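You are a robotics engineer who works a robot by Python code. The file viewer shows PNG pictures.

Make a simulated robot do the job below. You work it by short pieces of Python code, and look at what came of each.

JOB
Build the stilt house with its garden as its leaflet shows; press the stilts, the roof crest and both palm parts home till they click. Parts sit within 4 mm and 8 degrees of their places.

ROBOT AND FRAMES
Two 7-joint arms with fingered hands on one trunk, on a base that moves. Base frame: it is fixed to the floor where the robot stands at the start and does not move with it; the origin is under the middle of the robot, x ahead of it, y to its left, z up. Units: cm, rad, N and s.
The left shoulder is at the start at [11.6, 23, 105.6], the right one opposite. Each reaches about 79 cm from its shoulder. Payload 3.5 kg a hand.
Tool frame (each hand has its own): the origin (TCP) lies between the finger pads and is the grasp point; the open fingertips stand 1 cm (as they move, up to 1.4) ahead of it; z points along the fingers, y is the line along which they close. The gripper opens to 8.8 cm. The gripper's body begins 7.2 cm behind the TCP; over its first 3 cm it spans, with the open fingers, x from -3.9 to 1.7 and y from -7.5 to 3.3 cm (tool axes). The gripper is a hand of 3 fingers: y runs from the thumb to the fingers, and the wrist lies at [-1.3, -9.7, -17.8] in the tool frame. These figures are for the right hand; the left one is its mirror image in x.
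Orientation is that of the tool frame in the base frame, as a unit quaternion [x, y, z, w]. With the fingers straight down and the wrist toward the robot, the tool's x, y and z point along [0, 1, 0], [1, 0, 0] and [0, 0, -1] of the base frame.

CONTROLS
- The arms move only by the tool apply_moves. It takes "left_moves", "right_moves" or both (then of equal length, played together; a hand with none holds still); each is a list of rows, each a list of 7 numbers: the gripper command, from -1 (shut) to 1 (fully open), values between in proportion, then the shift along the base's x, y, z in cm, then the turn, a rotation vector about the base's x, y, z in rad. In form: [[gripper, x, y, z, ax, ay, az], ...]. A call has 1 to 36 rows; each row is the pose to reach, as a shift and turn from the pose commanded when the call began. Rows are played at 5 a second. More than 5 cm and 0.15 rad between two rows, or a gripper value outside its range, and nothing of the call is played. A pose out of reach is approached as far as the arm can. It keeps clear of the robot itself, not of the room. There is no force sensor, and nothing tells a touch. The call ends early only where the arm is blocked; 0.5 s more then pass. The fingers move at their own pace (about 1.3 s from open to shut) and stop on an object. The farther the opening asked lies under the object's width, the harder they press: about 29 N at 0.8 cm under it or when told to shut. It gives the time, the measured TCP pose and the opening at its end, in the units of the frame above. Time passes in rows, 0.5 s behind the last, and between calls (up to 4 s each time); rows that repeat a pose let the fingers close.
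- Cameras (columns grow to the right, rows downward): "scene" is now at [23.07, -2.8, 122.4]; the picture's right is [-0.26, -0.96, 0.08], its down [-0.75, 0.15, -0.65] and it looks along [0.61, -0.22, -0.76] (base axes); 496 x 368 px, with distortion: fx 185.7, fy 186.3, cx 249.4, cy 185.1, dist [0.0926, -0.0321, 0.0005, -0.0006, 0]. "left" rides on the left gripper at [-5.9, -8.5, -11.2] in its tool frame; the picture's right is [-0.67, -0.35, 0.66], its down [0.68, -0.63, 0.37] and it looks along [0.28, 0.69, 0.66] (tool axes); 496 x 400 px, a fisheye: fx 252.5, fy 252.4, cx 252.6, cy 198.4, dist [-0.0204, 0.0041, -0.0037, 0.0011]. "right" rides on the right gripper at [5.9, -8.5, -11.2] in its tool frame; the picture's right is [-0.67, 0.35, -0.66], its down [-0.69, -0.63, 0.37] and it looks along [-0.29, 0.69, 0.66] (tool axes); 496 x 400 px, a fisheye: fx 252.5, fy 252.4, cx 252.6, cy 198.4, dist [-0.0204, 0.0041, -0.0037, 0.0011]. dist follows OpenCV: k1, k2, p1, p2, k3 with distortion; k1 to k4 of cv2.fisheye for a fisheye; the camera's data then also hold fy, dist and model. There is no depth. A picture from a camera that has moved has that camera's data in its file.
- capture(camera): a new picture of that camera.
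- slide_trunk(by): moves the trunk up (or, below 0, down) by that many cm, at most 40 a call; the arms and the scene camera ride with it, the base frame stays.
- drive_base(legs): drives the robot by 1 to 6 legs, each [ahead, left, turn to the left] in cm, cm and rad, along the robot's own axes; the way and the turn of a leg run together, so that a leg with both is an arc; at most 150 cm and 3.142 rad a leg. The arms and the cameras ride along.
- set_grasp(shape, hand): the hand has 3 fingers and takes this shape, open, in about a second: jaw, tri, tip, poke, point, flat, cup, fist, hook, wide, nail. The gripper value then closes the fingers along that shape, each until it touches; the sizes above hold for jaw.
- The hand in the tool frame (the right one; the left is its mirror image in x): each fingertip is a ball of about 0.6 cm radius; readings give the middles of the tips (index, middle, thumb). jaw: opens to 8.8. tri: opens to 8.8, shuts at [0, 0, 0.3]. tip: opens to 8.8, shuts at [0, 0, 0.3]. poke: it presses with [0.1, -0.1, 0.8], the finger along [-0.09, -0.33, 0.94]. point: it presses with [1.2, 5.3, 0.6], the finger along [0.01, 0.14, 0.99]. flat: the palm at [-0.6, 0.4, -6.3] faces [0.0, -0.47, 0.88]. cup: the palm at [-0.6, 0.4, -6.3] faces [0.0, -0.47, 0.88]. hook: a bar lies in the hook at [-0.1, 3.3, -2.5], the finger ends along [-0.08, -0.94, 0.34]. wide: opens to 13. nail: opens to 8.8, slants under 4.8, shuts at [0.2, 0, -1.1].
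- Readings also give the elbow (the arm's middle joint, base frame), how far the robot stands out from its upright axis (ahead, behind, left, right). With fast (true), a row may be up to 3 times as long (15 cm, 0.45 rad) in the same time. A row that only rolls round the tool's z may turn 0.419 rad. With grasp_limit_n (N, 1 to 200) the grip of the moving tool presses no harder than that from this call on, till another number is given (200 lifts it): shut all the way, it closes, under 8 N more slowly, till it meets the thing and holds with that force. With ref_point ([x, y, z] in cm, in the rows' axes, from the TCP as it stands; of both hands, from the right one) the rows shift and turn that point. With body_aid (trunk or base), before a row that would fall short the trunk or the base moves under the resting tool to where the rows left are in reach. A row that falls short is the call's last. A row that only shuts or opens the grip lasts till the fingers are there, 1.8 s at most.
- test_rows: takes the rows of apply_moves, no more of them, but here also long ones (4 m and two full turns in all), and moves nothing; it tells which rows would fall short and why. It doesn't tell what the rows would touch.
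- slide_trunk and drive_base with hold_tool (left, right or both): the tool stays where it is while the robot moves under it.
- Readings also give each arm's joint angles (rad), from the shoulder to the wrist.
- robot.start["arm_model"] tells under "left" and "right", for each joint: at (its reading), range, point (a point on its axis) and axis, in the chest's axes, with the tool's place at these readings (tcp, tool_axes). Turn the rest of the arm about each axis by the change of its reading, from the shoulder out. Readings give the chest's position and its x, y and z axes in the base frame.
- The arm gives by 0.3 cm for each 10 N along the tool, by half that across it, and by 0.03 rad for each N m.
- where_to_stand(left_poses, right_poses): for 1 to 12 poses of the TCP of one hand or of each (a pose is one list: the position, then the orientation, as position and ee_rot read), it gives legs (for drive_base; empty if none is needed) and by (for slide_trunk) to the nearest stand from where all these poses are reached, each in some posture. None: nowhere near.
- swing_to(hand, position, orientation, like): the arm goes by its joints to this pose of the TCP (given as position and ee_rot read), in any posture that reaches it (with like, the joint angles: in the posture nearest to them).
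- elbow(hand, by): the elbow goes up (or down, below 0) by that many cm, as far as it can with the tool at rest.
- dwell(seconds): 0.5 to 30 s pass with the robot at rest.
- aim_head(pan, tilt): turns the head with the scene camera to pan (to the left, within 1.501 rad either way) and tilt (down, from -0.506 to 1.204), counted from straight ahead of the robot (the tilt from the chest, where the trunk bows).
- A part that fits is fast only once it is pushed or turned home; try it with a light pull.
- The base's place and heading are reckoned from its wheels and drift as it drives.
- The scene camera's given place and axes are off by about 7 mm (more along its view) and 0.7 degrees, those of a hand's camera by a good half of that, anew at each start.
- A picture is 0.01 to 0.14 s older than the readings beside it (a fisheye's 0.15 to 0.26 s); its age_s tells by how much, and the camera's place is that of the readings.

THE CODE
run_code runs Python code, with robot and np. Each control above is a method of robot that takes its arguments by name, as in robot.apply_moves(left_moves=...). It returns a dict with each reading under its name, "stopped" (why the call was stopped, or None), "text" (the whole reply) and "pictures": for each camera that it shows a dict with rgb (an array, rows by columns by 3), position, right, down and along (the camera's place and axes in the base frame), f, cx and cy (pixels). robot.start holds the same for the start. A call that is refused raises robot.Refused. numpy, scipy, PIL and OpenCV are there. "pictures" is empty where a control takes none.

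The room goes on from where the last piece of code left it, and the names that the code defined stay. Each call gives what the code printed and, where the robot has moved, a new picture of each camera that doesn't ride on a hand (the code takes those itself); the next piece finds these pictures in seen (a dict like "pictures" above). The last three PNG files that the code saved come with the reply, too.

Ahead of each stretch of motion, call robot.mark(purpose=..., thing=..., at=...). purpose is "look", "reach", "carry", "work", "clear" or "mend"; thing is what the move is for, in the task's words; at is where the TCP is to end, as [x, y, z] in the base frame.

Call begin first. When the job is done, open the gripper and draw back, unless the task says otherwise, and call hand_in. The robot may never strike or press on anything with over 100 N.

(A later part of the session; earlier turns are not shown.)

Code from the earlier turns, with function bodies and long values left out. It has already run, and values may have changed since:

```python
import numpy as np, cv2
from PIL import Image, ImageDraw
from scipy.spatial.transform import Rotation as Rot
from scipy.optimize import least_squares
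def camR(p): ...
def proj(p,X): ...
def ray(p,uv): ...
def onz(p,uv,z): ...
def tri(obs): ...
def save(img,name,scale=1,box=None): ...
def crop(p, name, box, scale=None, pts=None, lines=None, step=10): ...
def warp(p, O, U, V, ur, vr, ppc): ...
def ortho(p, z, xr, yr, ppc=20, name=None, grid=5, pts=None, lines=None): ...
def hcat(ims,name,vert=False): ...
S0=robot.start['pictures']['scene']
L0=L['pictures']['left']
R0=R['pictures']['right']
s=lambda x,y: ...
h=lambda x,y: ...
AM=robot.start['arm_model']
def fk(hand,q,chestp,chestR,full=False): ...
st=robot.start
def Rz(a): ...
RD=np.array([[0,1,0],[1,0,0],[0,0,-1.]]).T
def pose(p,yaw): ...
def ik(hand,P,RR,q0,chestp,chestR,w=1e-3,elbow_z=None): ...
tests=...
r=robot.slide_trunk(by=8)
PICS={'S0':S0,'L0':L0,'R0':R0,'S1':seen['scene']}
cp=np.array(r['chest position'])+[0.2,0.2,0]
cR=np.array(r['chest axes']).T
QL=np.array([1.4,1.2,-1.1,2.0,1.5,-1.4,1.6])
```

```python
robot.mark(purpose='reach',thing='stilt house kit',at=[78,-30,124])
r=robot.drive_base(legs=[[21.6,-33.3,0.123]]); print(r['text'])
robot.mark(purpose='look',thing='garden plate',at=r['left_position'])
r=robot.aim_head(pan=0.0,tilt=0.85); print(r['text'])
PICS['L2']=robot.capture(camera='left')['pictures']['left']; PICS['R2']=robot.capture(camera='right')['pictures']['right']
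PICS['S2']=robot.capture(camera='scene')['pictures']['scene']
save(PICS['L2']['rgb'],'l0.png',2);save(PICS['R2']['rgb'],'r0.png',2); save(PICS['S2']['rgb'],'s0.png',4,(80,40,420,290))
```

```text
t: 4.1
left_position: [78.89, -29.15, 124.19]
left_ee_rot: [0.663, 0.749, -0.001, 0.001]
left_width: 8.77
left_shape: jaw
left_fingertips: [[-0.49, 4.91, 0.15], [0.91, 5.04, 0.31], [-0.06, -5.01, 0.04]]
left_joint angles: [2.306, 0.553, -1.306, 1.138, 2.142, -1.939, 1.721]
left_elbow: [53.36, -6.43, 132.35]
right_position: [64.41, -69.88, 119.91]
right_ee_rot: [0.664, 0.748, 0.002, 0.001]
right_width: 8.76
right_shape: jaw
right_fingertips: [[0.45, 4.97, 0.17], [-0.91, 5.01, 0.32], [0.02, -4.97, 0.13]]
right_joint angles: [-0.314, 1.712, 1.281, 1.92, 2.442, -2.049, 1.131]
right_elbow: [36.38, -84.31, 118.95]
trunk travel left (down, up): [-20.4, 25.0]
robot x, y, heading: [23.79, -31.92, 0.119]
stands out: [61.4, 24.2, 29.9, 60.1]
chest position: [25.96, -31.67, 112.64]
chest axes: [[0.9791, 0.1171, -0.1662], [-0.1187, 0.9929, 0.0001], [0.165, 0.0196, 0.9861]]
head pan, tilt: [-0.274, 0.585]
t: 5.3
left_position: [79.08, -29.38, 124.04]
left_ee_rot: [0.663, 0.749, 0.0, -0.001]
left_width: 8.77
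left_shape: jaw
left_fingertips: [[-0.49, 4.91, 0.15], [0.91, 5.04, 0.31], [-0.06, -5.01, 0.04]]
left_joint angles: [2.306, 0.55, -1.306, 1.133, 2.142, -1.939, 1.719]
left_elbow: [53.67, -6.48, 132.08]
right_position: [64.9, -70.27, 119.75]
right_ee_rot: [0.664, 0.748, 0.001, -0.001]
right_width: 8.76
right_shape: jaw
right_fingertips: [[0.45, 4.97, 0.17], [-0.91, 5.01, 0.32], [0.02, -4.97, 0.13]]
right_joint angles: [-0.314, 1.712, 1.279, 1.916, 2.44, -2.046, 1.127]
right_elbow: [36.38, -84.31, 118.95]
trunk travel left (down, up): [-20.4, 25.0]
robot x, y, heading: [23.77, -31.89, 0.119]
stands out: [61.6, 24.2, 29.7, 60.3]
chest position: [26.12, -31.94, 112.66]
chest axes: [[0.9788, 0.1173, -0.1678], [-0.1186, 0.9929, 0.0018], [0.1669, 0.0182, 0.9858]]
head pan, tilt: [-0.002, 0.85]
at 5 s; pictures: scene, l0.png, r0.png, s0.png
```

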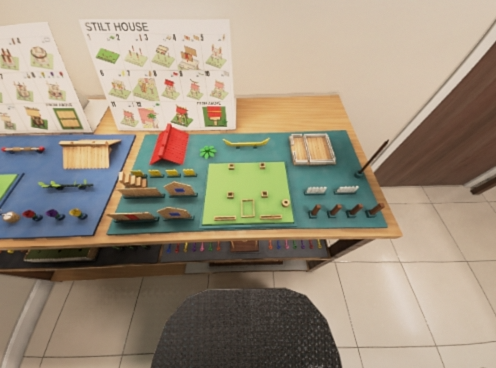

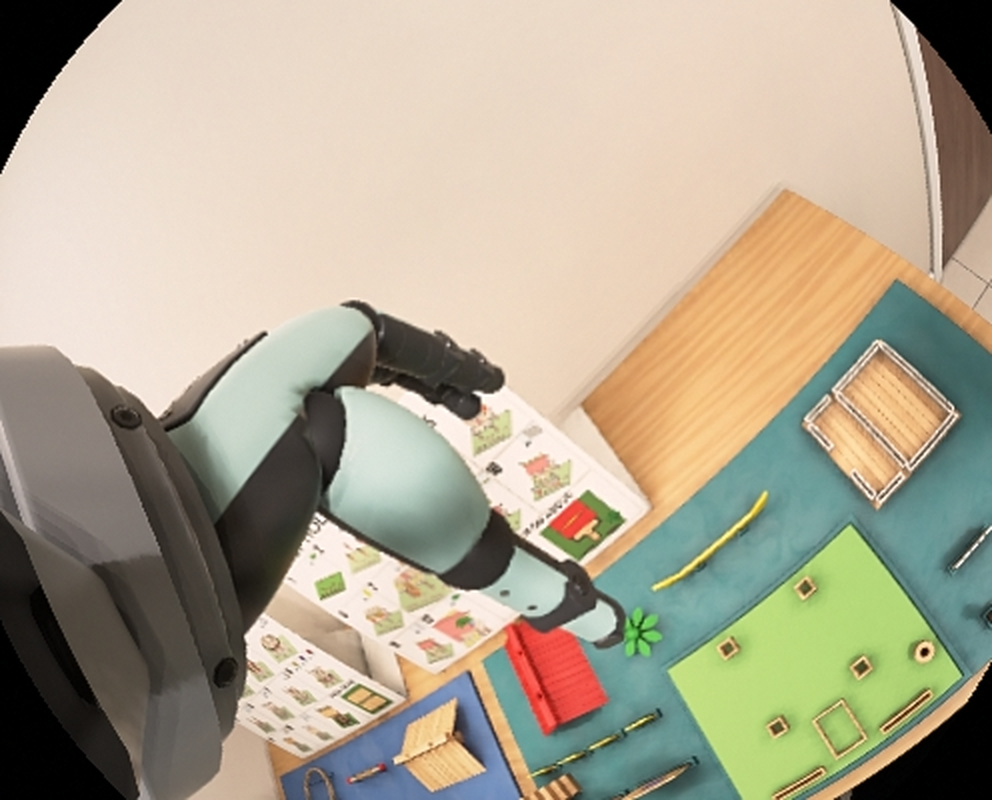

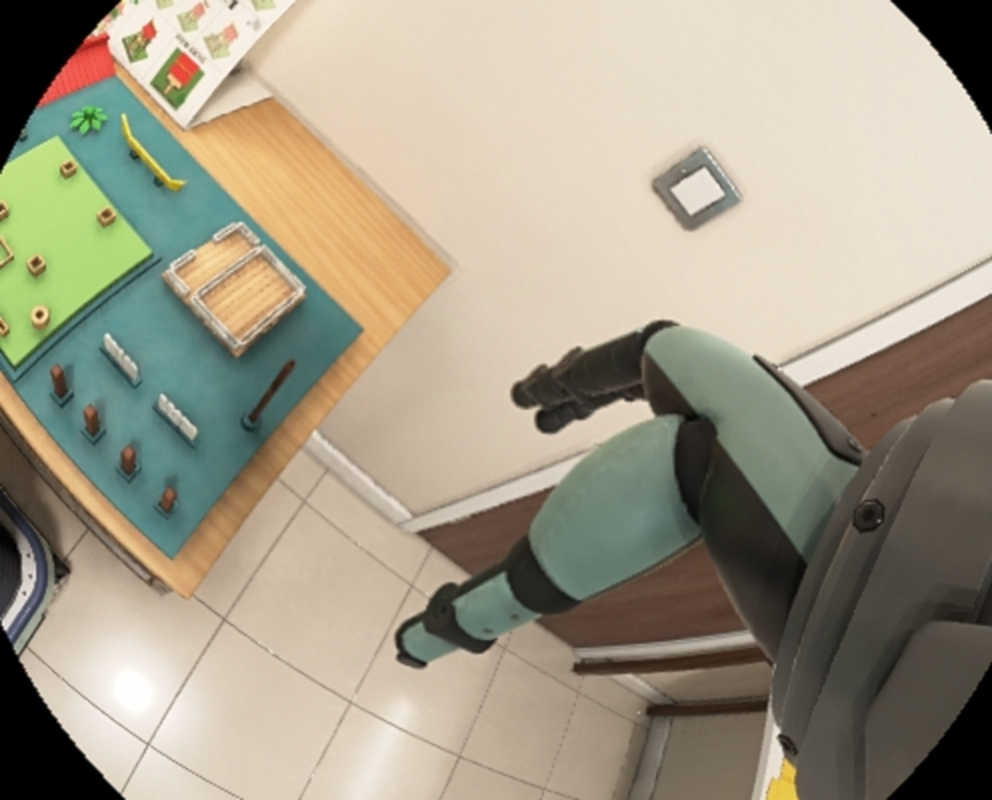

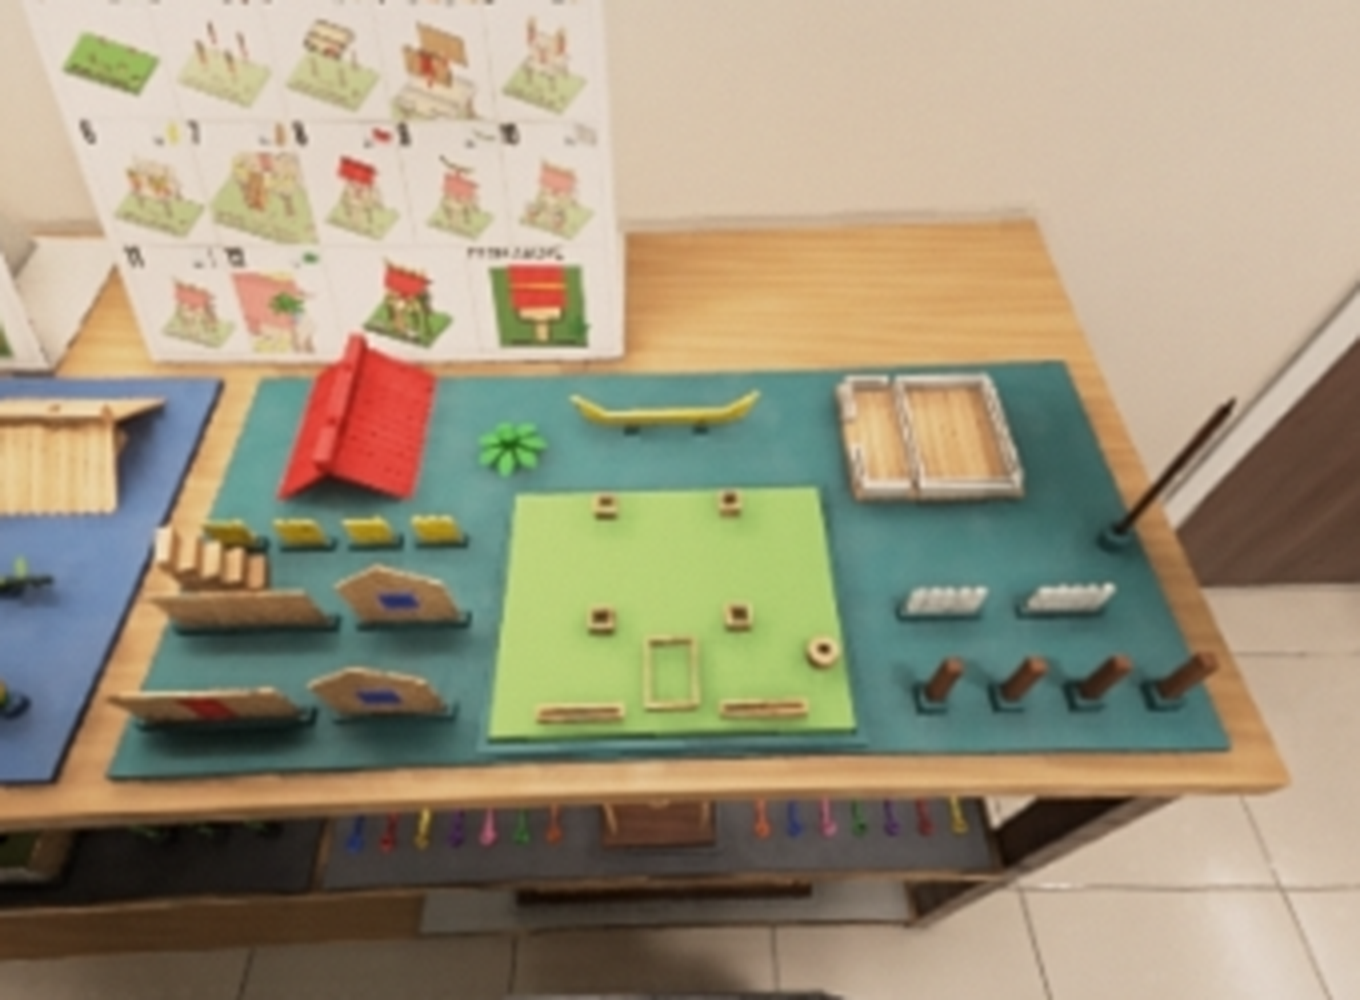

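```python
lib2=r'''
def Rz(a): return Rot.from_rotvec([0,0,a]).as_matrix()
def Ru(a): return Rot.from_rotvec([a,0,0]).as_matrix()
def Rv(a): return Rot.from_rotvec([0,a,0]).as_matrix()
RD=np.array([[0,1,0],[1,0,0],[0,0,-1.]]).T
O=np.array([68.5,-26.9,0]); TH=0.124; RT=Rz(TH)
def T2B(p): return np.asarray(p,float)@RT.T+O
def B2T(p): return (np.asarray(p,float)-O)@RT
def totable(p):
    q=dict(p); q['position']=B2T(p['position'])
    for k in('right','down','along'): q[k]=np.asarray(p[k])@RT
    q['raw']=(q['position'].copy(),camR(q)); return q
def D(yaw=0,pitch=0,roll=0):
    # degrees; pitch>0: fingers swing toward tool +y ; roll about tool y
    return Rz(np.radians(yaw))@Rv(-np.radians(pitch))@Ru(np.radians(roll))@RD
def meas(r,hd):
    return B2T(r[hd+'_position']), RT.T@Rot.from_quat(r[hd+'_ee_rot']).as_matrix()
def chest(r): return B2T(r['chest position']), RT.T@np.array(r['chest axes']).T
'''
exec(lib2); open('lib2.py','w').write(lib2)
LAST=r
P={k:totable(v) for k,v in PICS.items()}
MOUNT={}
for hd,k in(('left','L2'),('right','R2')):
    p,RR=meas(r,hd); MOUNT[hd]=((P[k]['position']-p)@RR, RR.T@camR(P[k])); print(MOUNT[hd])
def simcam(hd,p,RR):
    c=dict(P['L2' if hd=='left' else 'R2']); c['position']=p+RR@MOUNT[hd][0]; M=RR@MOUNT[hd][1]
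    c['right'],c['down'],c['along']=M.T; return c
sS=lambda x,y:(80+x/4-0.5,40+y/4-0.5)
BR,e=tri([(P['S2'],sS(623,356)),(P['L2'],h(651,506)),(P['R2'],h(187,128))]); print(BR,e)
BL,e=tri([(P['S2'],sS(156,360)),(P['L2'],h(433,676))]); print(BL,e)
print(B2T([96.37,-18.95,80.55]),B2T([113.72,-17.21,107.02]))
LO=BR.copy(); LU=np.array([0,-1,0.]); LV=np.array([-0.55,0,-0.835]); LN=np.array([-0.835,0,0.55])
handpts=np.array([[x,y,z] for x in(-2.5,2.5) for y in(-5.7,6.2) for z in(-6,1)]+[[-8.4,-8.5,-11.2],[-5.9,-6,-9.2],[-3,3.5,-10],[4,3.5,-10]])
def visible(q):
    x,y=q[...,0],q[...,1]
    inside=(np.hypot(x-252,y-198)<270)&(x>8)&(x<488)&(y>8)&(y<392)
    free=(y<140)|(x>325)|((x>262)&(y<235))
    return inside&free
cp,cR=chest(r)
rng=np.random.default_rng(0)
def best_view(ur,vr,dist):
    T=np.array([LO+a*LU+b*LV for a in np.linspace(*ur,4) for b in np.linspace(*vr,4)]); c=T.mean(0); out=[]
    for i in range(6000):
        yw,pt,rl=rng.uniform(-20,70),rng.uniform(-30,40),rng.uniform(-50,30); RR=D(yw,pt,rl)
        cam=c+LN*dist+LU*rng.uniform(-5,5)+LV*rng.uniform(-5,3); p=cam-RR@MOUNT['left'][0]
        hp=handpts@RR.T+p
        if ((hp-LO)@LN).min()<4 or hp[:,2].min()<93: continue
        if not visible(proj(simcam('left',p,RR),T)).all(): continue
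        out.append((abs(yw)+abs(pt)+abs(rl),yw,pt,rl,p))
    out.sort(key=lambda a:a[0])
    for o in out[:5]:
        q,e,er,pp=ik('left',o[4],D(*o[1:4]),QL,cp,cR,elbow_z=115); print(np.round(o[1:4]),o[4],q,round(e,1))
for ur,vr in(((-19,-1),(-29,-10)),((-43,-25),(-29,-10)),((-43,-22),(-19,-1)),((-26,-1),(-19,-1))):
    print(ur,vr); best_view(ur,vr,18)
```

```text
(array([ -5.8 ,  -8.41, -11.21]), array([[-0.67,  0.69,  0.29],
       [-0.35, -0.63,  0.69],
       [ 0.66,  0.37,  0.66]]))
(array([  6.05,  -8.57, -11.15]), array([[-0.67, -0.68, -0.29],
       [ 0.35, -0.63,  0.69],
       [-0.66,  0.37,  0.66]]))
[28.3   5.01 79.85] [array([1.2, 0.3]), array([-2.1,  0.7]), array([-0.3,  0.4])]
[27.31 49.28 79.67] [array([0.5, 0.3]), array([-0.5,  0.1])]
[28.64  4.44 80.55] [ 46.07   4.02 107.02]
(-19, -1) (-29, -10)
(-43, -25) (-29, -10)
(-43, -22) (-19, -1)
(-26, -1) (-19, -1)
at 5 s; pictures: none, as the robot has not moved
```

```python
for hd,k in(('left','L0'),('right','R0')):
    p,RR=meas(robot.start,hd); print((P[k]['position']-p)@RR, (RR.T@camR(P[k])).round(4).tolist())
def best_view(ur,vr,dist):
    T=np.array([LO+a*LU+b*LV for a in np.linspace(*ur,5) for b in np.linspace(*vr,5)]); c=T.mean(0); out=[]
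    for i in range(8000):
        yw,pt,rl=rng.uniform(-20,80),rng.uniform(-40,40),rng.uniform(-50,50); RR=D(yw,pt,rl)
        cam=c+LN*dist+LU*rng.uniform(-8,8)+LV*rng.uniform(-8,3); p=cam-RR@MOUNT['left'][0]
        hp=handpts@RR.T+p
        if ((hp-LO)@LN).min()<3.5 or hp[:,2].min()<92: continue
        v=visible(proj(simcam('left',p,RR),T)).mean()
        out.append((-v*1000+abs(yw)+abs(pt)+abs(rl),yw,pt,rl,p,v))
    out.sort(key=lambda a:a[0])
    for o in out[:3]:
        q,e,er,pp=ik('left',o[4],D(*o[1:4]),QL,cp,cR,elbow_z=115); print(np.round(o[1:4]),o[4],o[5],q,round(e,1))
for ur,vr in(((-19,-1),(-28,-10)),((-42,-25),(-28,-10)),((-42,-22),(-19,-1)),((-26,-1),(-19,-1))):
    print(ur,vr); best_view(ur,vr,19)
```

```text
[ -5.96  -8.45 -11.27] [[-0.6713, 0.685, 0.283], [-0.35, -0.6295, 0.6937], [0.6534, 0.3666, 0.6623]]
[  5.87  -8.64 -11.33] [[-0.6689, -0.6858, -0.2868], [0.3465, -0.629, 0.696], [-0.6577, 0.3661, 0.6583]]
(-19, -1) (-28, -10)
[ 55.  -5. -17.] [29.1  17.84 99.05] 1.0 [ 1.7   0.56 -1.23  0.76  1.48 -1.61  2.15] 0.0
[ 64.  -8. -17.] [28.16 15.1  99.38] 1.0 [ 1.72  0.47 -1.18  0.68  1.51 -1.76  2.36] 0.0
[ 53.  -1. -12.] [28.34 17.59 98.55] 0.96 [ 1.7   0.55 -1.27  0.79  1.47 -1.66  2.14] 0.0
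(-42, -25) (-28, -10)
[ 44.  -3. -11.] [29.19 43.34 98.5 ] 0.96 [ 1.63  0.77 -1.19  0.28  1.63 -1.23  1.09] 0.0
[ 47. -10.  -9.] [28.49 39.86 99.45] 0.96 [ 1.68  0.69 -1.1   0.2   1.6  -1.4   1.17] 0.2
[ 51.   7. -12.] [ 30.51  42.9  101.32] 0.96 [ 1.59  0.86 -1.14  0.6   1.3  -1.29  1.5 ] 0.0
(-42, -22) (-19, -1)
[16. 15. 24.] [29.04 41.64 99.26] 0.88 [ 1.59  0.95 -1.38  0.94  1.11 -1.25  1.16] 0.0
[17. 24. 13.] [29.5  42.26 97.79] 0.84 [ 1.55  1.07 -1.49  1.1   0.92 -0.99  1.44] 0.0
[-2. 21. 37.] [29.32 41.29 98.32] 0.84 [ 1.57  1.04 -1.52  1.16  0.79 -1.06  1.19] 0.0
(-26, -1) (-19, -1)
[42.  2.  6.] [23.8  24.99 94.33] 0.76 [ 1.66  0.75 -1.45  1.07  1.54 -1.73  1.98] 0.0
[ 3. 21. 38.] [27.53 24.12 97.56] 0.76 [ 1.69  0.7  -1.6   1.19  1.   -1.6   1.57] 0.0
[53. 15. -3.] [24.49 23.84 95.9 ] 0.76 [ 1.67  0.72 -1.49  1.17  1.39 -1.86  2.42] 0.0
at 5 s; pictures: none, as the robot has not moved
```

```python
lib3=r'''
def sync(r,hands=('left','right')):
    for hd in hands:
        p,RR=meas(r,hd); CMD[hd]=[p,RR,CMD[hd][2] if hd in CMD else 1.0]
def rdist(A,B): return np.linalg.norm(Rot.from_matrix(A@B.T).as_rotvec())
def path(hd,wps,v=4.0,w=0.13):
    # wps: (pos,R,grip[,step cm[,min rows]]) ; None keeps the last value
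    p,RR,g=CMD[hd]; out=[]
    for k,wp in enumerate(wps):
        p1=p if wp[0] is None else np.asarray(wp[0],float); R1=RR if wp[1] is None else wp[1]; g1=g if wp[2] is None else wp[2]
        vv=wp[3] if len(wp)>3 and wp[3] else v
        rv=Rot.from_matrix(R1@RR.T).as_rotvec()
        n=max(1,int(np.ceil(max(np.linalg.norm(p1-p)/vv,np.linalg.norm(rv)/w)-1e-6)))
        if len(wp)>4: n=max(n,wp[4])
        for i in range(1,n+1):
            s=i/n; out.append((p+(p1-p)*s,Rot.from_rotvec(rv*s).as_matrix()@RR,g+(g1-g)*s))
        p,RR,g=p1,R1,g1
    return out
def rows(hd,seq):
    p0,R0_,g=CMD[hd]
    return [[float(np.clip(g,-1,1))]+[float(x) for x in RT@(p-p0)]+[float(x) for x in RT@Rot.from_matrix(RR@R0_.T).as_rotvec()] for p,RR,g in seq]
def ypr(RR):
    M=RR@RD.T; a=Rot.from_matrix(M).as_euler('ZYX',degrees=True); return np.array([a[0],-a[1],a[2]])
def report(r,hands=('left','right')):
    for hd in hands:
        p,RR=meas(r,hd)
        print(hd,'at',p,'ypr',ypr(RR),'w',r[hd+'_width'],'| err',p-CMD[hd][0],np.degrees(Rot.from_matrix(RR@CMD[hd][1].T).as_rotvec()),'\n   q',np.array(r[hd+'_joint angles']),'elbow',B2T(r[hd+'_elbow']),'tips',r[hd+'_fingertips'])
    print('t',r['t'],'stopped',r['stopped'],'chest',B2T(r['chest position']))
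def go(left=None,right=None,test=False,quiet=False,v=4.0,w=0.13,**kw):
    global LAST
    seqs={}
    if left is not None: seqs['left']=path('left',left,v,w)
    if right is not None: seqs['right']=path('right',right,v,w)
    n=max(len(s) for s in seqs.values())
    for hd in seqs: seqs[hd]+= [seqs[hd][-1]]*(n-len(seqs[hd]))
    if test:
        if n>36:
            idx=np.linspace(0,n-1,36).round().astype(int); seqs={hd:[s[i] for i in idx] for hd,s in seqs.items()}
        r=robot.test_rows(**{hd+'_moves':rows(hd,s) for hd,s in seqs.items()}); print(n,'rows:',r['text']); return r
    for a in range(0,n,36):
        r=robot.apply_moves(**{hd+'_moves':rows(hd,s[a:a+36]) for hd,s in seqs.items()},**kw)
        for hd,s in seqs.items(): CMD[hd]=list(s[a:a+36][-1])
        LAST=r
        extra=[l for l in r['text'].split('\n') if not l.startswith(('t:','left_','right_','trunk travel','robot x','stands out','chest ','head pan'))]
        if extra: print('NOTE',extra)
        if r['stopped']:
            print('STOPPED',r['stopped']); report(r,list(seqs)); sync(r,list(seqs)); raise RuntimeError('stopped')
    if not quiet: report(r,list(seqs))
    return r
def mark(purpose,thing,at): robot.mark(purpose=purpose,thing=thing,at=[float(x) for x in T2B(at)])
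def cap(cam,name):
    p=totable(robot.capture(camera=cam)['pictures'][cam]); p['cam']=cam
    if cam!='scene':
        p['meas']=meas(LAST,cam); p['cmd']=(CMD[cam][0].copy(),CMD[cam][1].copy()); p['width']=LAST[cam+'_width']; p['tips']=LAST[cam+'_fingertips']
    P[name]=p
    if 'applycal' in globals(): applycal(p)
    return p
def gw(w): return 2*w/8.8-1
'''
exec(lib3); open('lib3.py','w').write(lib3)
for k in P: P[k]['cam']={'S':'scene','L':'left','R':'right'}[k[0]]
CMD={}; sync(LAST)
W=[((26.5,17,99.5),D(50,0,-12),1)]
go(left=W,test=True)
mark('look','leaflet',W[-1][0]); go(left=W)
p=cap('left','L3'); save(p['rgb'],'l0.png',2)
Image.fromarray(warp(p,LO,LU,LV,(-30,1),(-33,1),36)).save('leaf.png')
```

```text
10 rows: every row is in reach
left fingertips at the last pose, as now bent (base frame): [[95.6, -2.8, 99.5], [94.5, -2.0, 99.1], [89.8, -10.8, 99.5]]
NOTE ["left joints allow a turn about the tool's z of: [2.094, -0.524]"]
left at [26.34 17.33 99.56] ypr [ 50.1    0.24 -11.78] w 8.76 | err [-0.16  0.33  0.06] [0.32 0.02 0.1 ] 
   q [ 1.83  0.68 -1.56  1.03  1.65 -1.59  2.24] elbow [ -7.55  29.63 119.02] tips [[-0.49, 4.91, 0.15], [0.91, 5.04, 0.31], [-0.06, -5.01, 0.04]]
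t 8.4 stopped None chest [-42.72   0.38 112.68]
at 8 s; pictures: scene, l0.png, leaf.png
```

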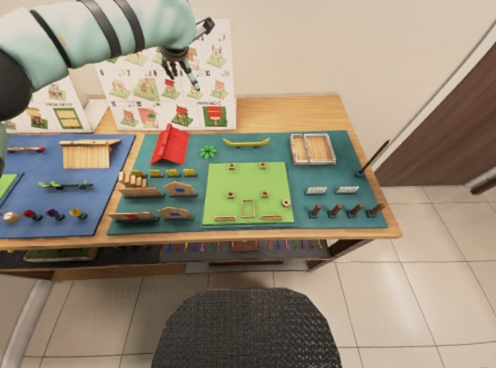

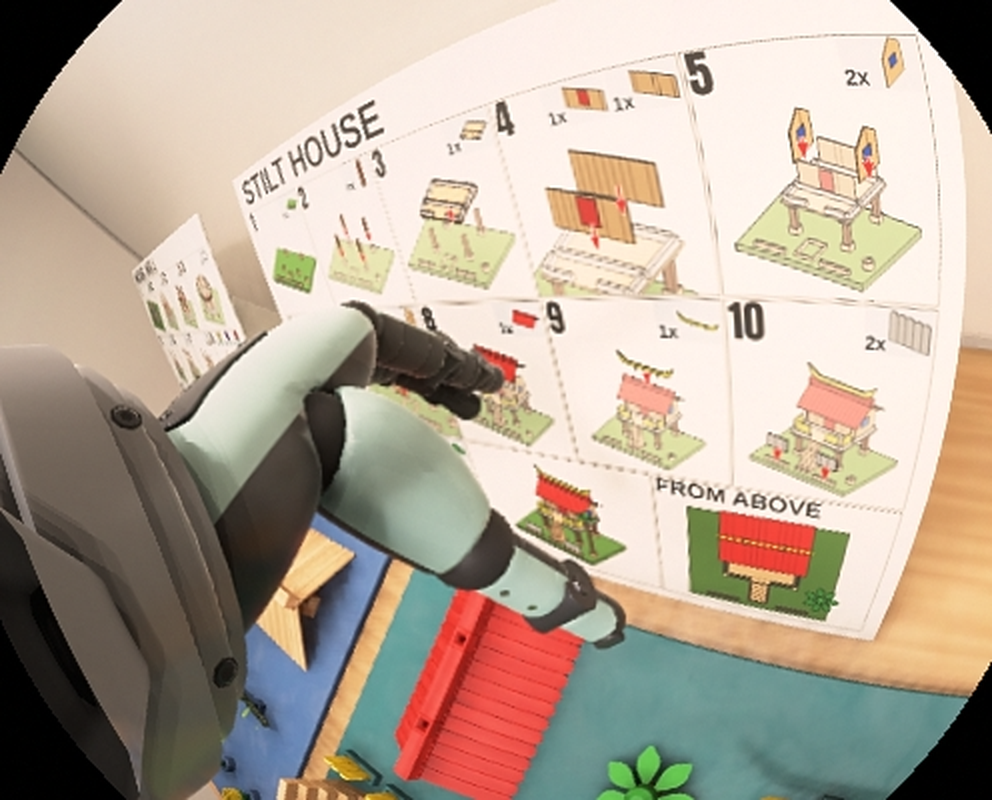

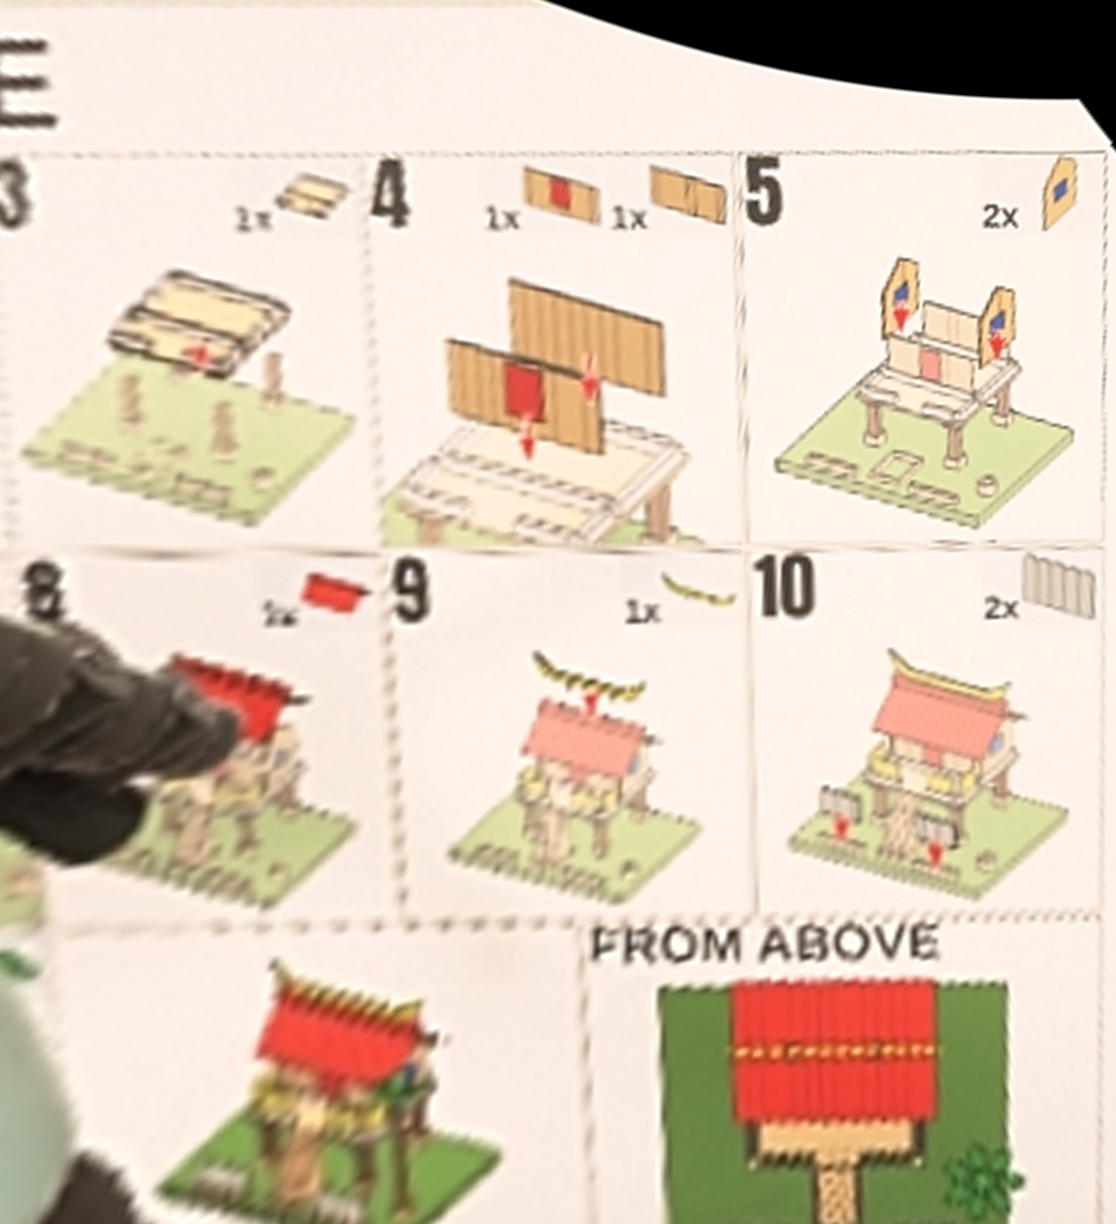

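```python
W=[((24.5,42,94.5),D(50,0,-4),1)]
go(left=W,test=True)
mark('look','leaflet',W[-1][0]); go(left=W)
p=cap('left','L4'); save(p['rgb'],'l0.png',2)
Image.fromarray(warp(p,LO,LU,LV,(-45,-14),(-30,1),36)).save('leaf.png')
```

```text
7 rows: every row is in reach
left fingertips at the last pose, as now bent (base frame): [[90.5, 21.8, 94.4], [89.4, 22.6, 94.2], [84.7, 13.8, 94.5]]
NOTE ["left joints allow a turn about the tool's z of: [1.396, -0.524]"]
left at [24.39 42.12 94.43] ypr [49.75 -0.16 -3.87] w 8.76 | err [-0.11  0.12 -0.07] [-0.04  0.2  -0.25] 
   q [ 1.64  1.07 -1.58  1.02  1.59 -1.32  1.73] elbow [-11.94  41.29 116.7 ] tips [[-0.49, 4.91, 0.15], [0.91, 5.04, 0.31], [-0.06, -5.01, 0.04]]
t 10.6 stopped None chest [-42.63   0.49 112.43]
at 11 s; pictures: scene, l0.png, leaf.png
```

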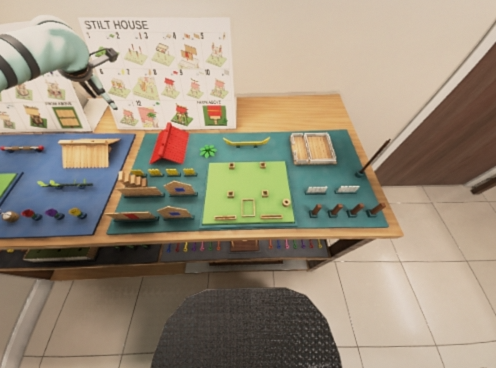

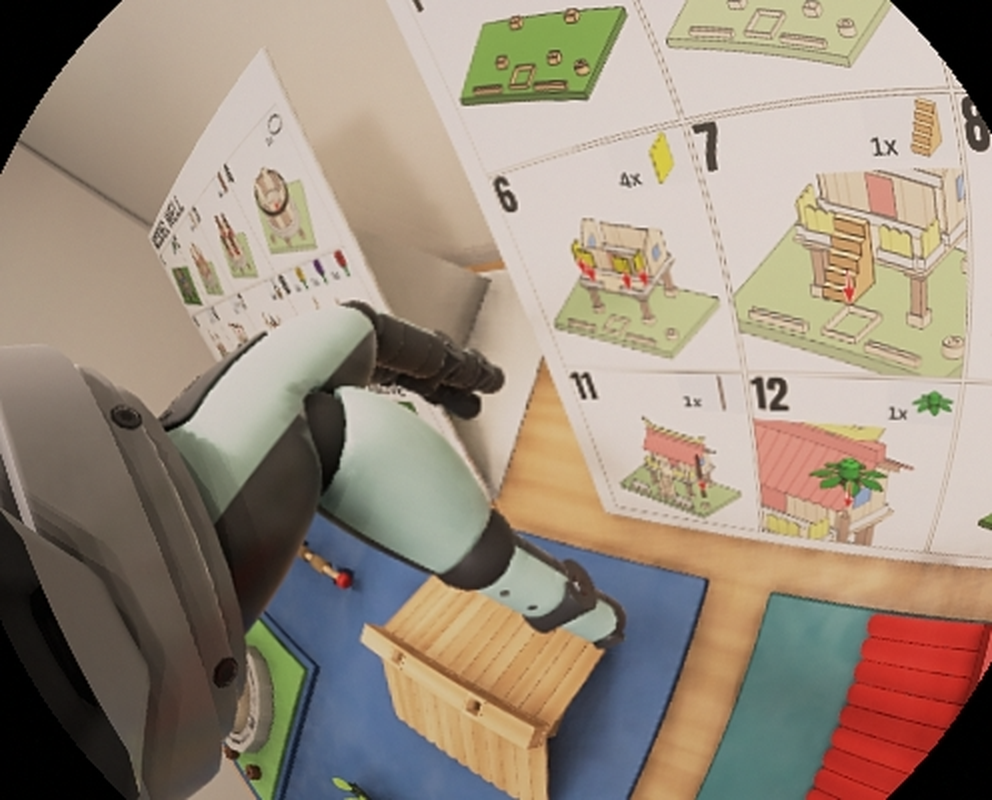

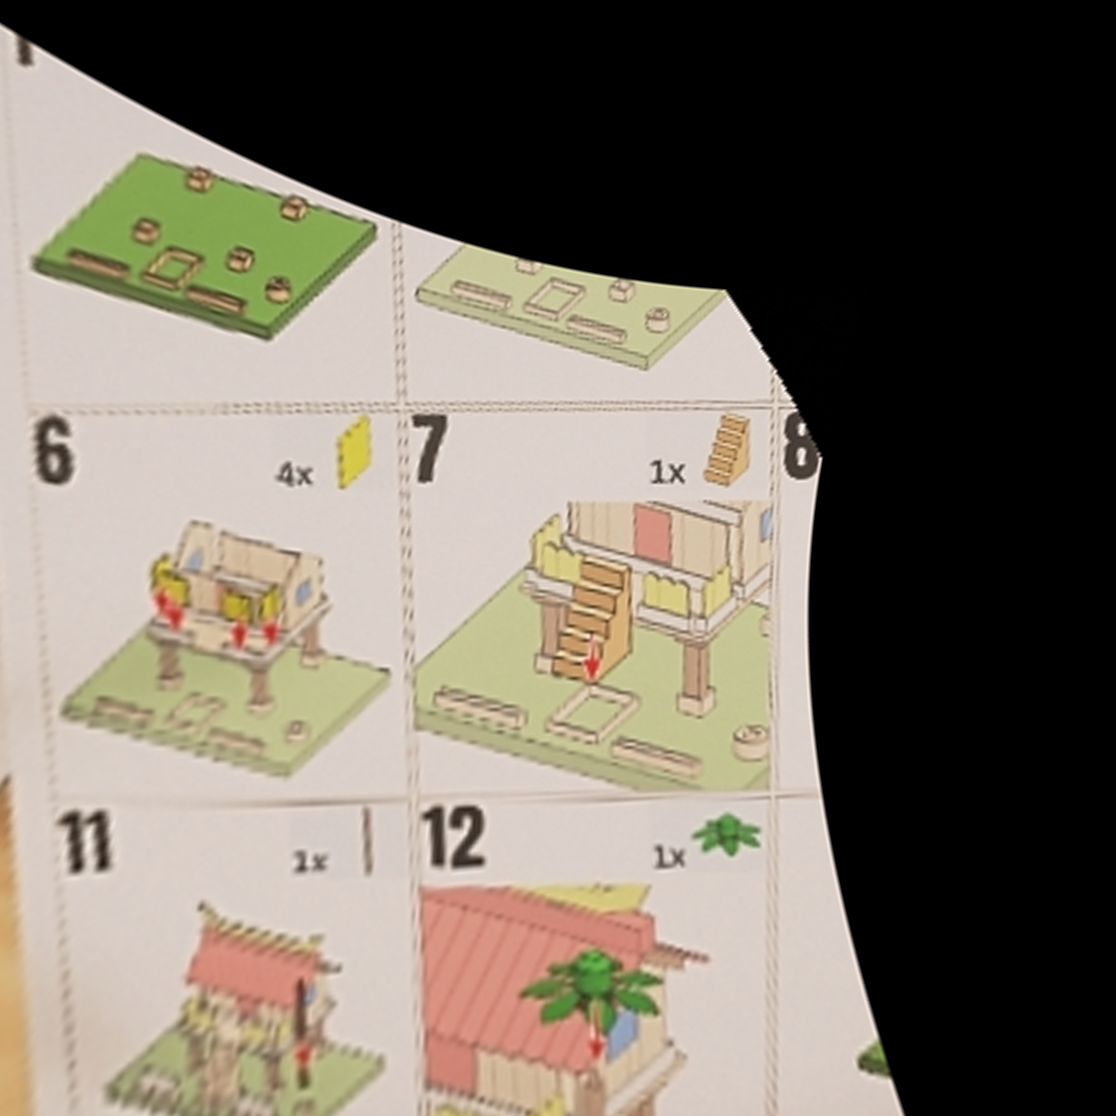

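```python
print('trunk top',tri([(P['S2'],sS(1231,403)),(P['R2'],h(291,362))]))
cp,cR=chest(LAST)
for pos,RR in(((1,-27,104),D(45,-5,0)),((-8,-18,95),D(90)),((-8,-18,85),D(90)),((-8,-34,85),D(90)),((8.3,5,88),D(90)),((-2,-5,88),D(90))):
    q,e,er,pp=ik('right',np.array(pos),RR,QL,cp,cR,elbow_z=113); print(pos,q,round(e,1),pp[3])
W=[((12,40,98),D(25,0,-5),1),((1,38,97),D(0,0,-10),1)]
go(left=W,test=True)
mark('look','walls, rails and stairs',W[-1][0]); go(left=W)
p=cap('left','L5'); save(p['rgb'],'l0.png',2)
def swing(hd,pos,RR,like):
    global LAST
    r=robot.swing_to(hand=hd,position=[float(x) for x in T2B(pos)],orientation=[float(x) for x in Rot.from_matrix(RT@RR).as_quat()],like=[float(x) for x in like])
    CMD[hd]=[np.array(pos,float),RR,CMD[hd][2]]; LAST=r; report(r,[hd]); return r
```

```text
trunk top (array([  4.56, -33.74,  96.23]), [array([0.3, 1. ]), array([ 0.7, -1.4])])
(1, -27, 104) [ 0.95  1.45 -0.38  2.    2.19 -1.6   0.48] 0.0 [-24.9  -50.67 113.01]
(-8, -18, 95) [ 1.02  1.46 -0.8   2.23  2.3  -1.21 -0.34] 0.0 [-24.31 -50.41 112.99]
(-8, -18, 85) [ 1.18  1.43 -1.33  2.18  2.07 -0.82 -0.59] 0.0 [-22.45 -49.47 112.97]
(-8, -34, 85) [ 0.49  1.63 -0.66  1.91  2.53 -1.19 -1.1 ] 0.0 [-31.95 -52.9  112.99]
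(8.3, 5, 88) [ 1.67  0.57 -1.54  1.29  2.34 -0.91 -0.52] 0.0 [ -6.94 -27.08 112.95]
(-2, -5, 88) [ 1.5   1.01 -1.45  1.95  1.99 -0.84 -0.25] 0.0 [-12.06 -40.09 112.97]
8 rows: every row is in reach
left fingertips at the last pose, as now bent (base frame): [[69.5, 11.2, 97.0], [69.5, 12.5, 96.7], [59.6, 10.5, 97.0]]
NOTE ["left joints allow a turn about the tool's z of: [0.175, -1.571]"]
left at [ 0.96 38.32 97.21] ypr [ 0.07  0.19 -9.93] w 8.76 | err [-0.04  0.32  0.21] [ 0.07 -0.19  0.07] 
   q [ 1.49  1.96 -1.49  2.14  1.7  -0.75  0.9 ] elbow [-34.63  52.63 122.08] tips [[-0.49, 4.91, 0.15], [0.91, 5.04, 0.31], [-0.06, -5.01, 0.04]]
t 12.7 stopped None chest [-42.73   0.48 112.52]
at 13 s; pictures: scene, l0.png
```

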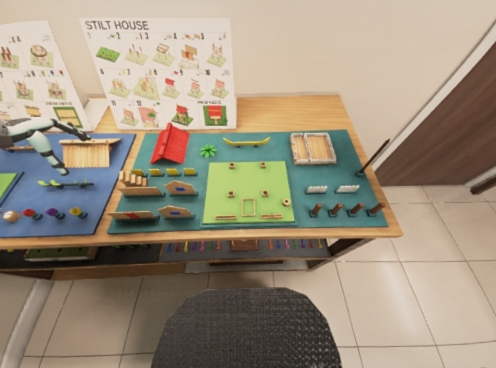

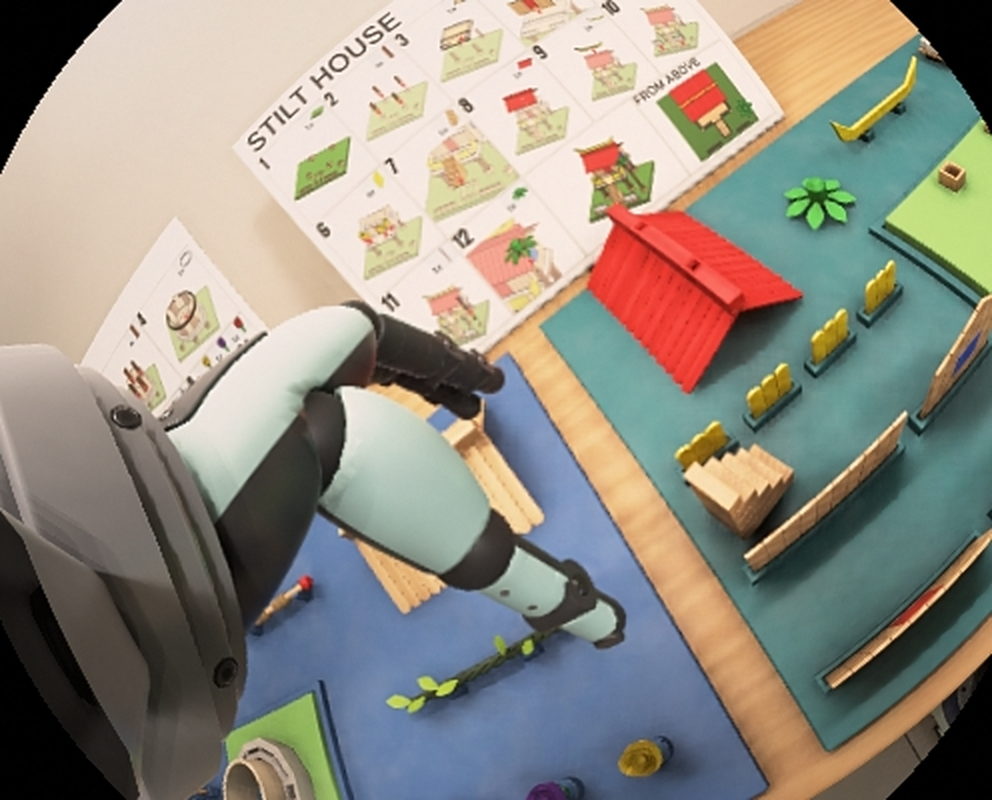

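```python
W=[((4.2,21.5,94.5),D(-25,0,0),1)]
go(left=W,test=True)
mark('reach','walls',W[-1][0]); go(left=W)
mark('reach','stilt',(0,-26,104))
swing('right',(0,-26,104),D(45,-5,0),[0.95,1.45,-0.38,2.0,2.19,-1.6,0.48])
report(LAST)
p=cap('left','L6'); save(p['rgb'],'l0.png',2)
p=cap('right','R3'); save(p['rgb'],'r0.png',2)
```

```text
5 rows: every row is in reach
left fingertips at the last pose, as now bent (base frame): [[74.3, -6.9, 94.4], [74.9, -5.6, 94.3], [65.1, -3.4, 94.5]]
NOTE ["left joints allow a turn about the tool's z of: [1.92, -1.396]"]
left at [ 4.14 21.62 94.41] ypr [-24.92   0.09  -0.07] w 8.76 | err [-0.06  0.12 -0.09] [-0.1  -0.06  0.08] 
   q [ 1.62  1.48 -1.51  2.18  1.42 -0.94  1.09] elbow [-21.1   49.14 120.08] tips [[-0.49, 4.91, 0.15], [0.91, 5.04, 0.31], [-0.06, -5.01, 0.04]]
t 14.9 stopped None chest [-42.78   0.47 112.45]
right at [ -0.07 -26.05 103.97] ypr [44.79 -4.93 -0.13] w 8.79 | err [-0.07 -0.05 -0.03] [-0.04 -0.14 -0.2 ] 
   q [ 0.95  1.47 -0.4   2.06  2.16 -1.55  0.52] elbow [-25.32 -50.87 113.94] tips [[0.45, 4.97, 0.17], [-0.91, 5.01, 0.32], [0.02, -4.97, 0.13]]
t 18.0 stopped None chest [-42.81   0.56 113.01]
left at [ 4.13 21.67 94.41] ypr [-24.92   0.09  -0.07] w 8.76 | err [-0.07  0.17 -0.09] [-0.1  -0.06  0.08] 
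   q [ 1.6   1.47 -1.51  2.17  1.4  -0.93  1.09] elbow [-21.13  49.03 120.11] tips [[-0.49, 4.91, 0.15], [0.91, 5.04, 0.31], [-0.06, -5.01, 0.04]]
right at [ -0.07 -26.05 103.97] ypr [44.79 -4.93 -0.13] w 8.79 | err [-0.07 -0.05 -0.03] [-0.04 -0.14 -0.2 ] 
   q [ 0.95  1.47 -0.4   2.06  2.16 -1.55  0.52] elbow [-25.32 -50.87 113.94] tips [[0.45, 4.97, 0.17], [-0.91, 5.01, 0.32], [0.02, -4.97, 0.13]]
t 18.0 stopped None chest [-42.81   0.56 113.01]
at 18 s; pictures: scene, l0.png, r0.png
```

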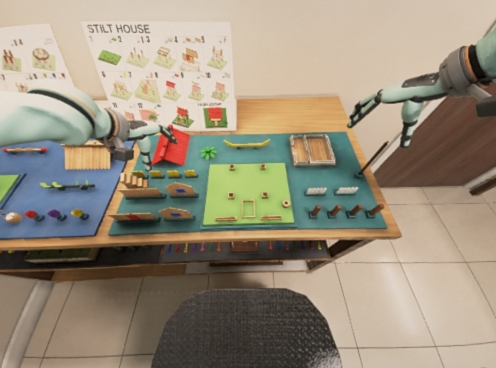

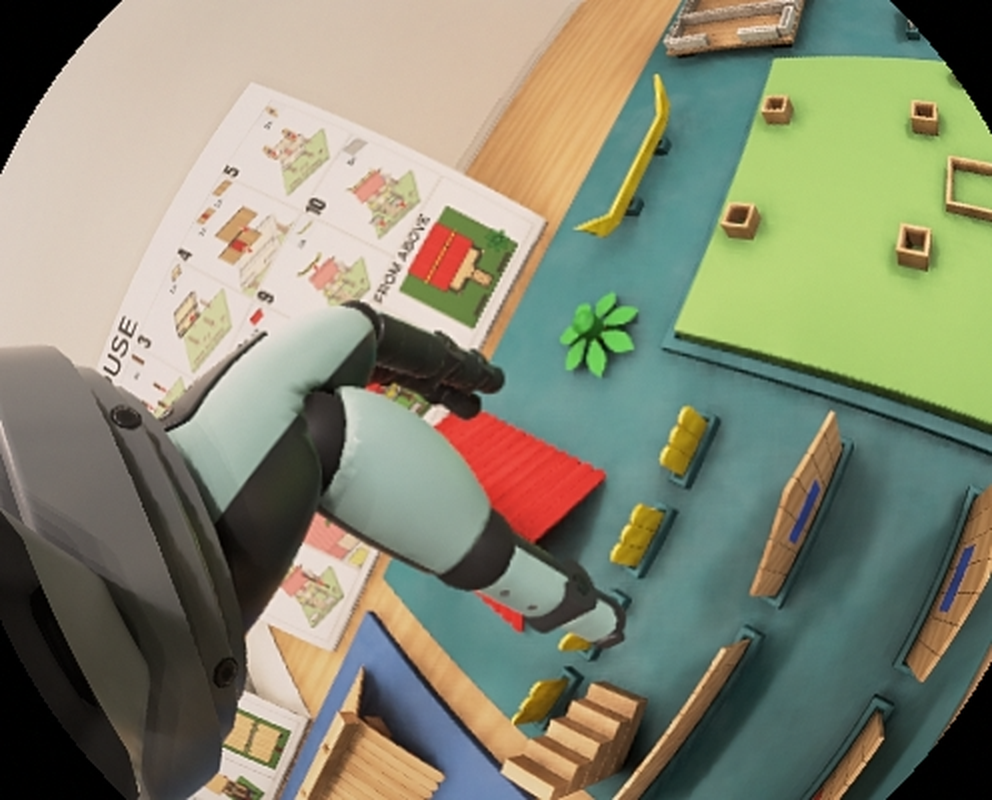

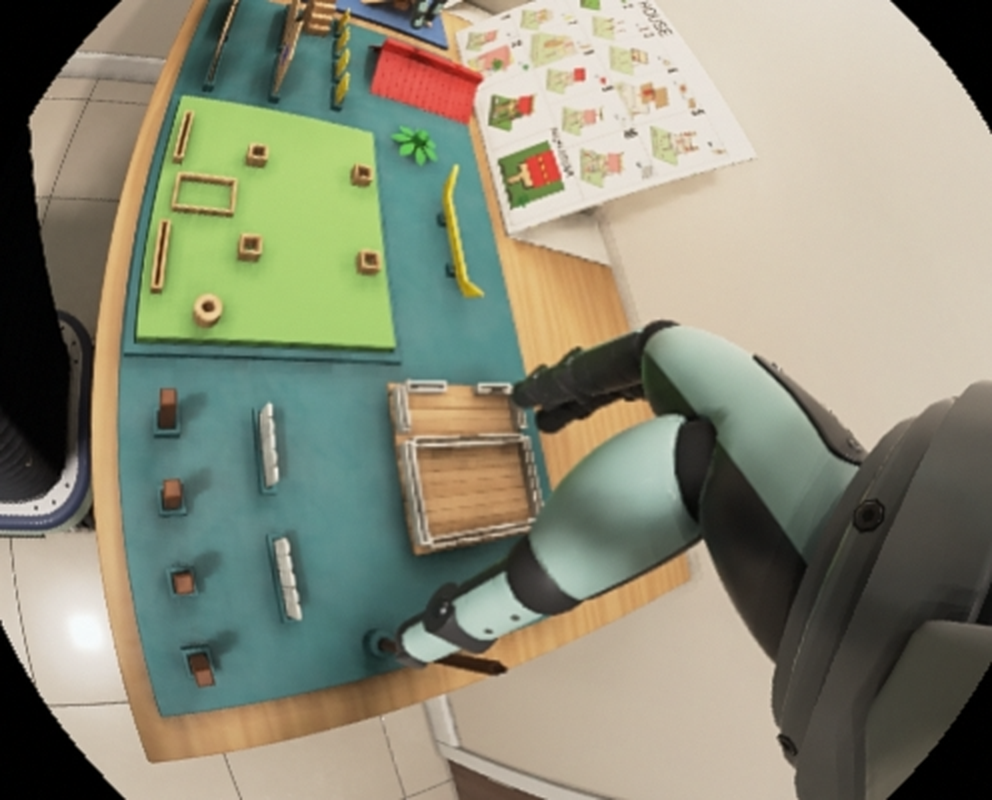

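```python
cap('scene','S3')
crop(P['L6'],'a.png',(320,0,496,190),6)
crop(P['R3'],'b.png',(55,35,215,190),7)
crop(P['R3'],'c.png',(55,180,285,370),5)
```

```text
at 18 s; pictures: a.png, b.png, c.png
```

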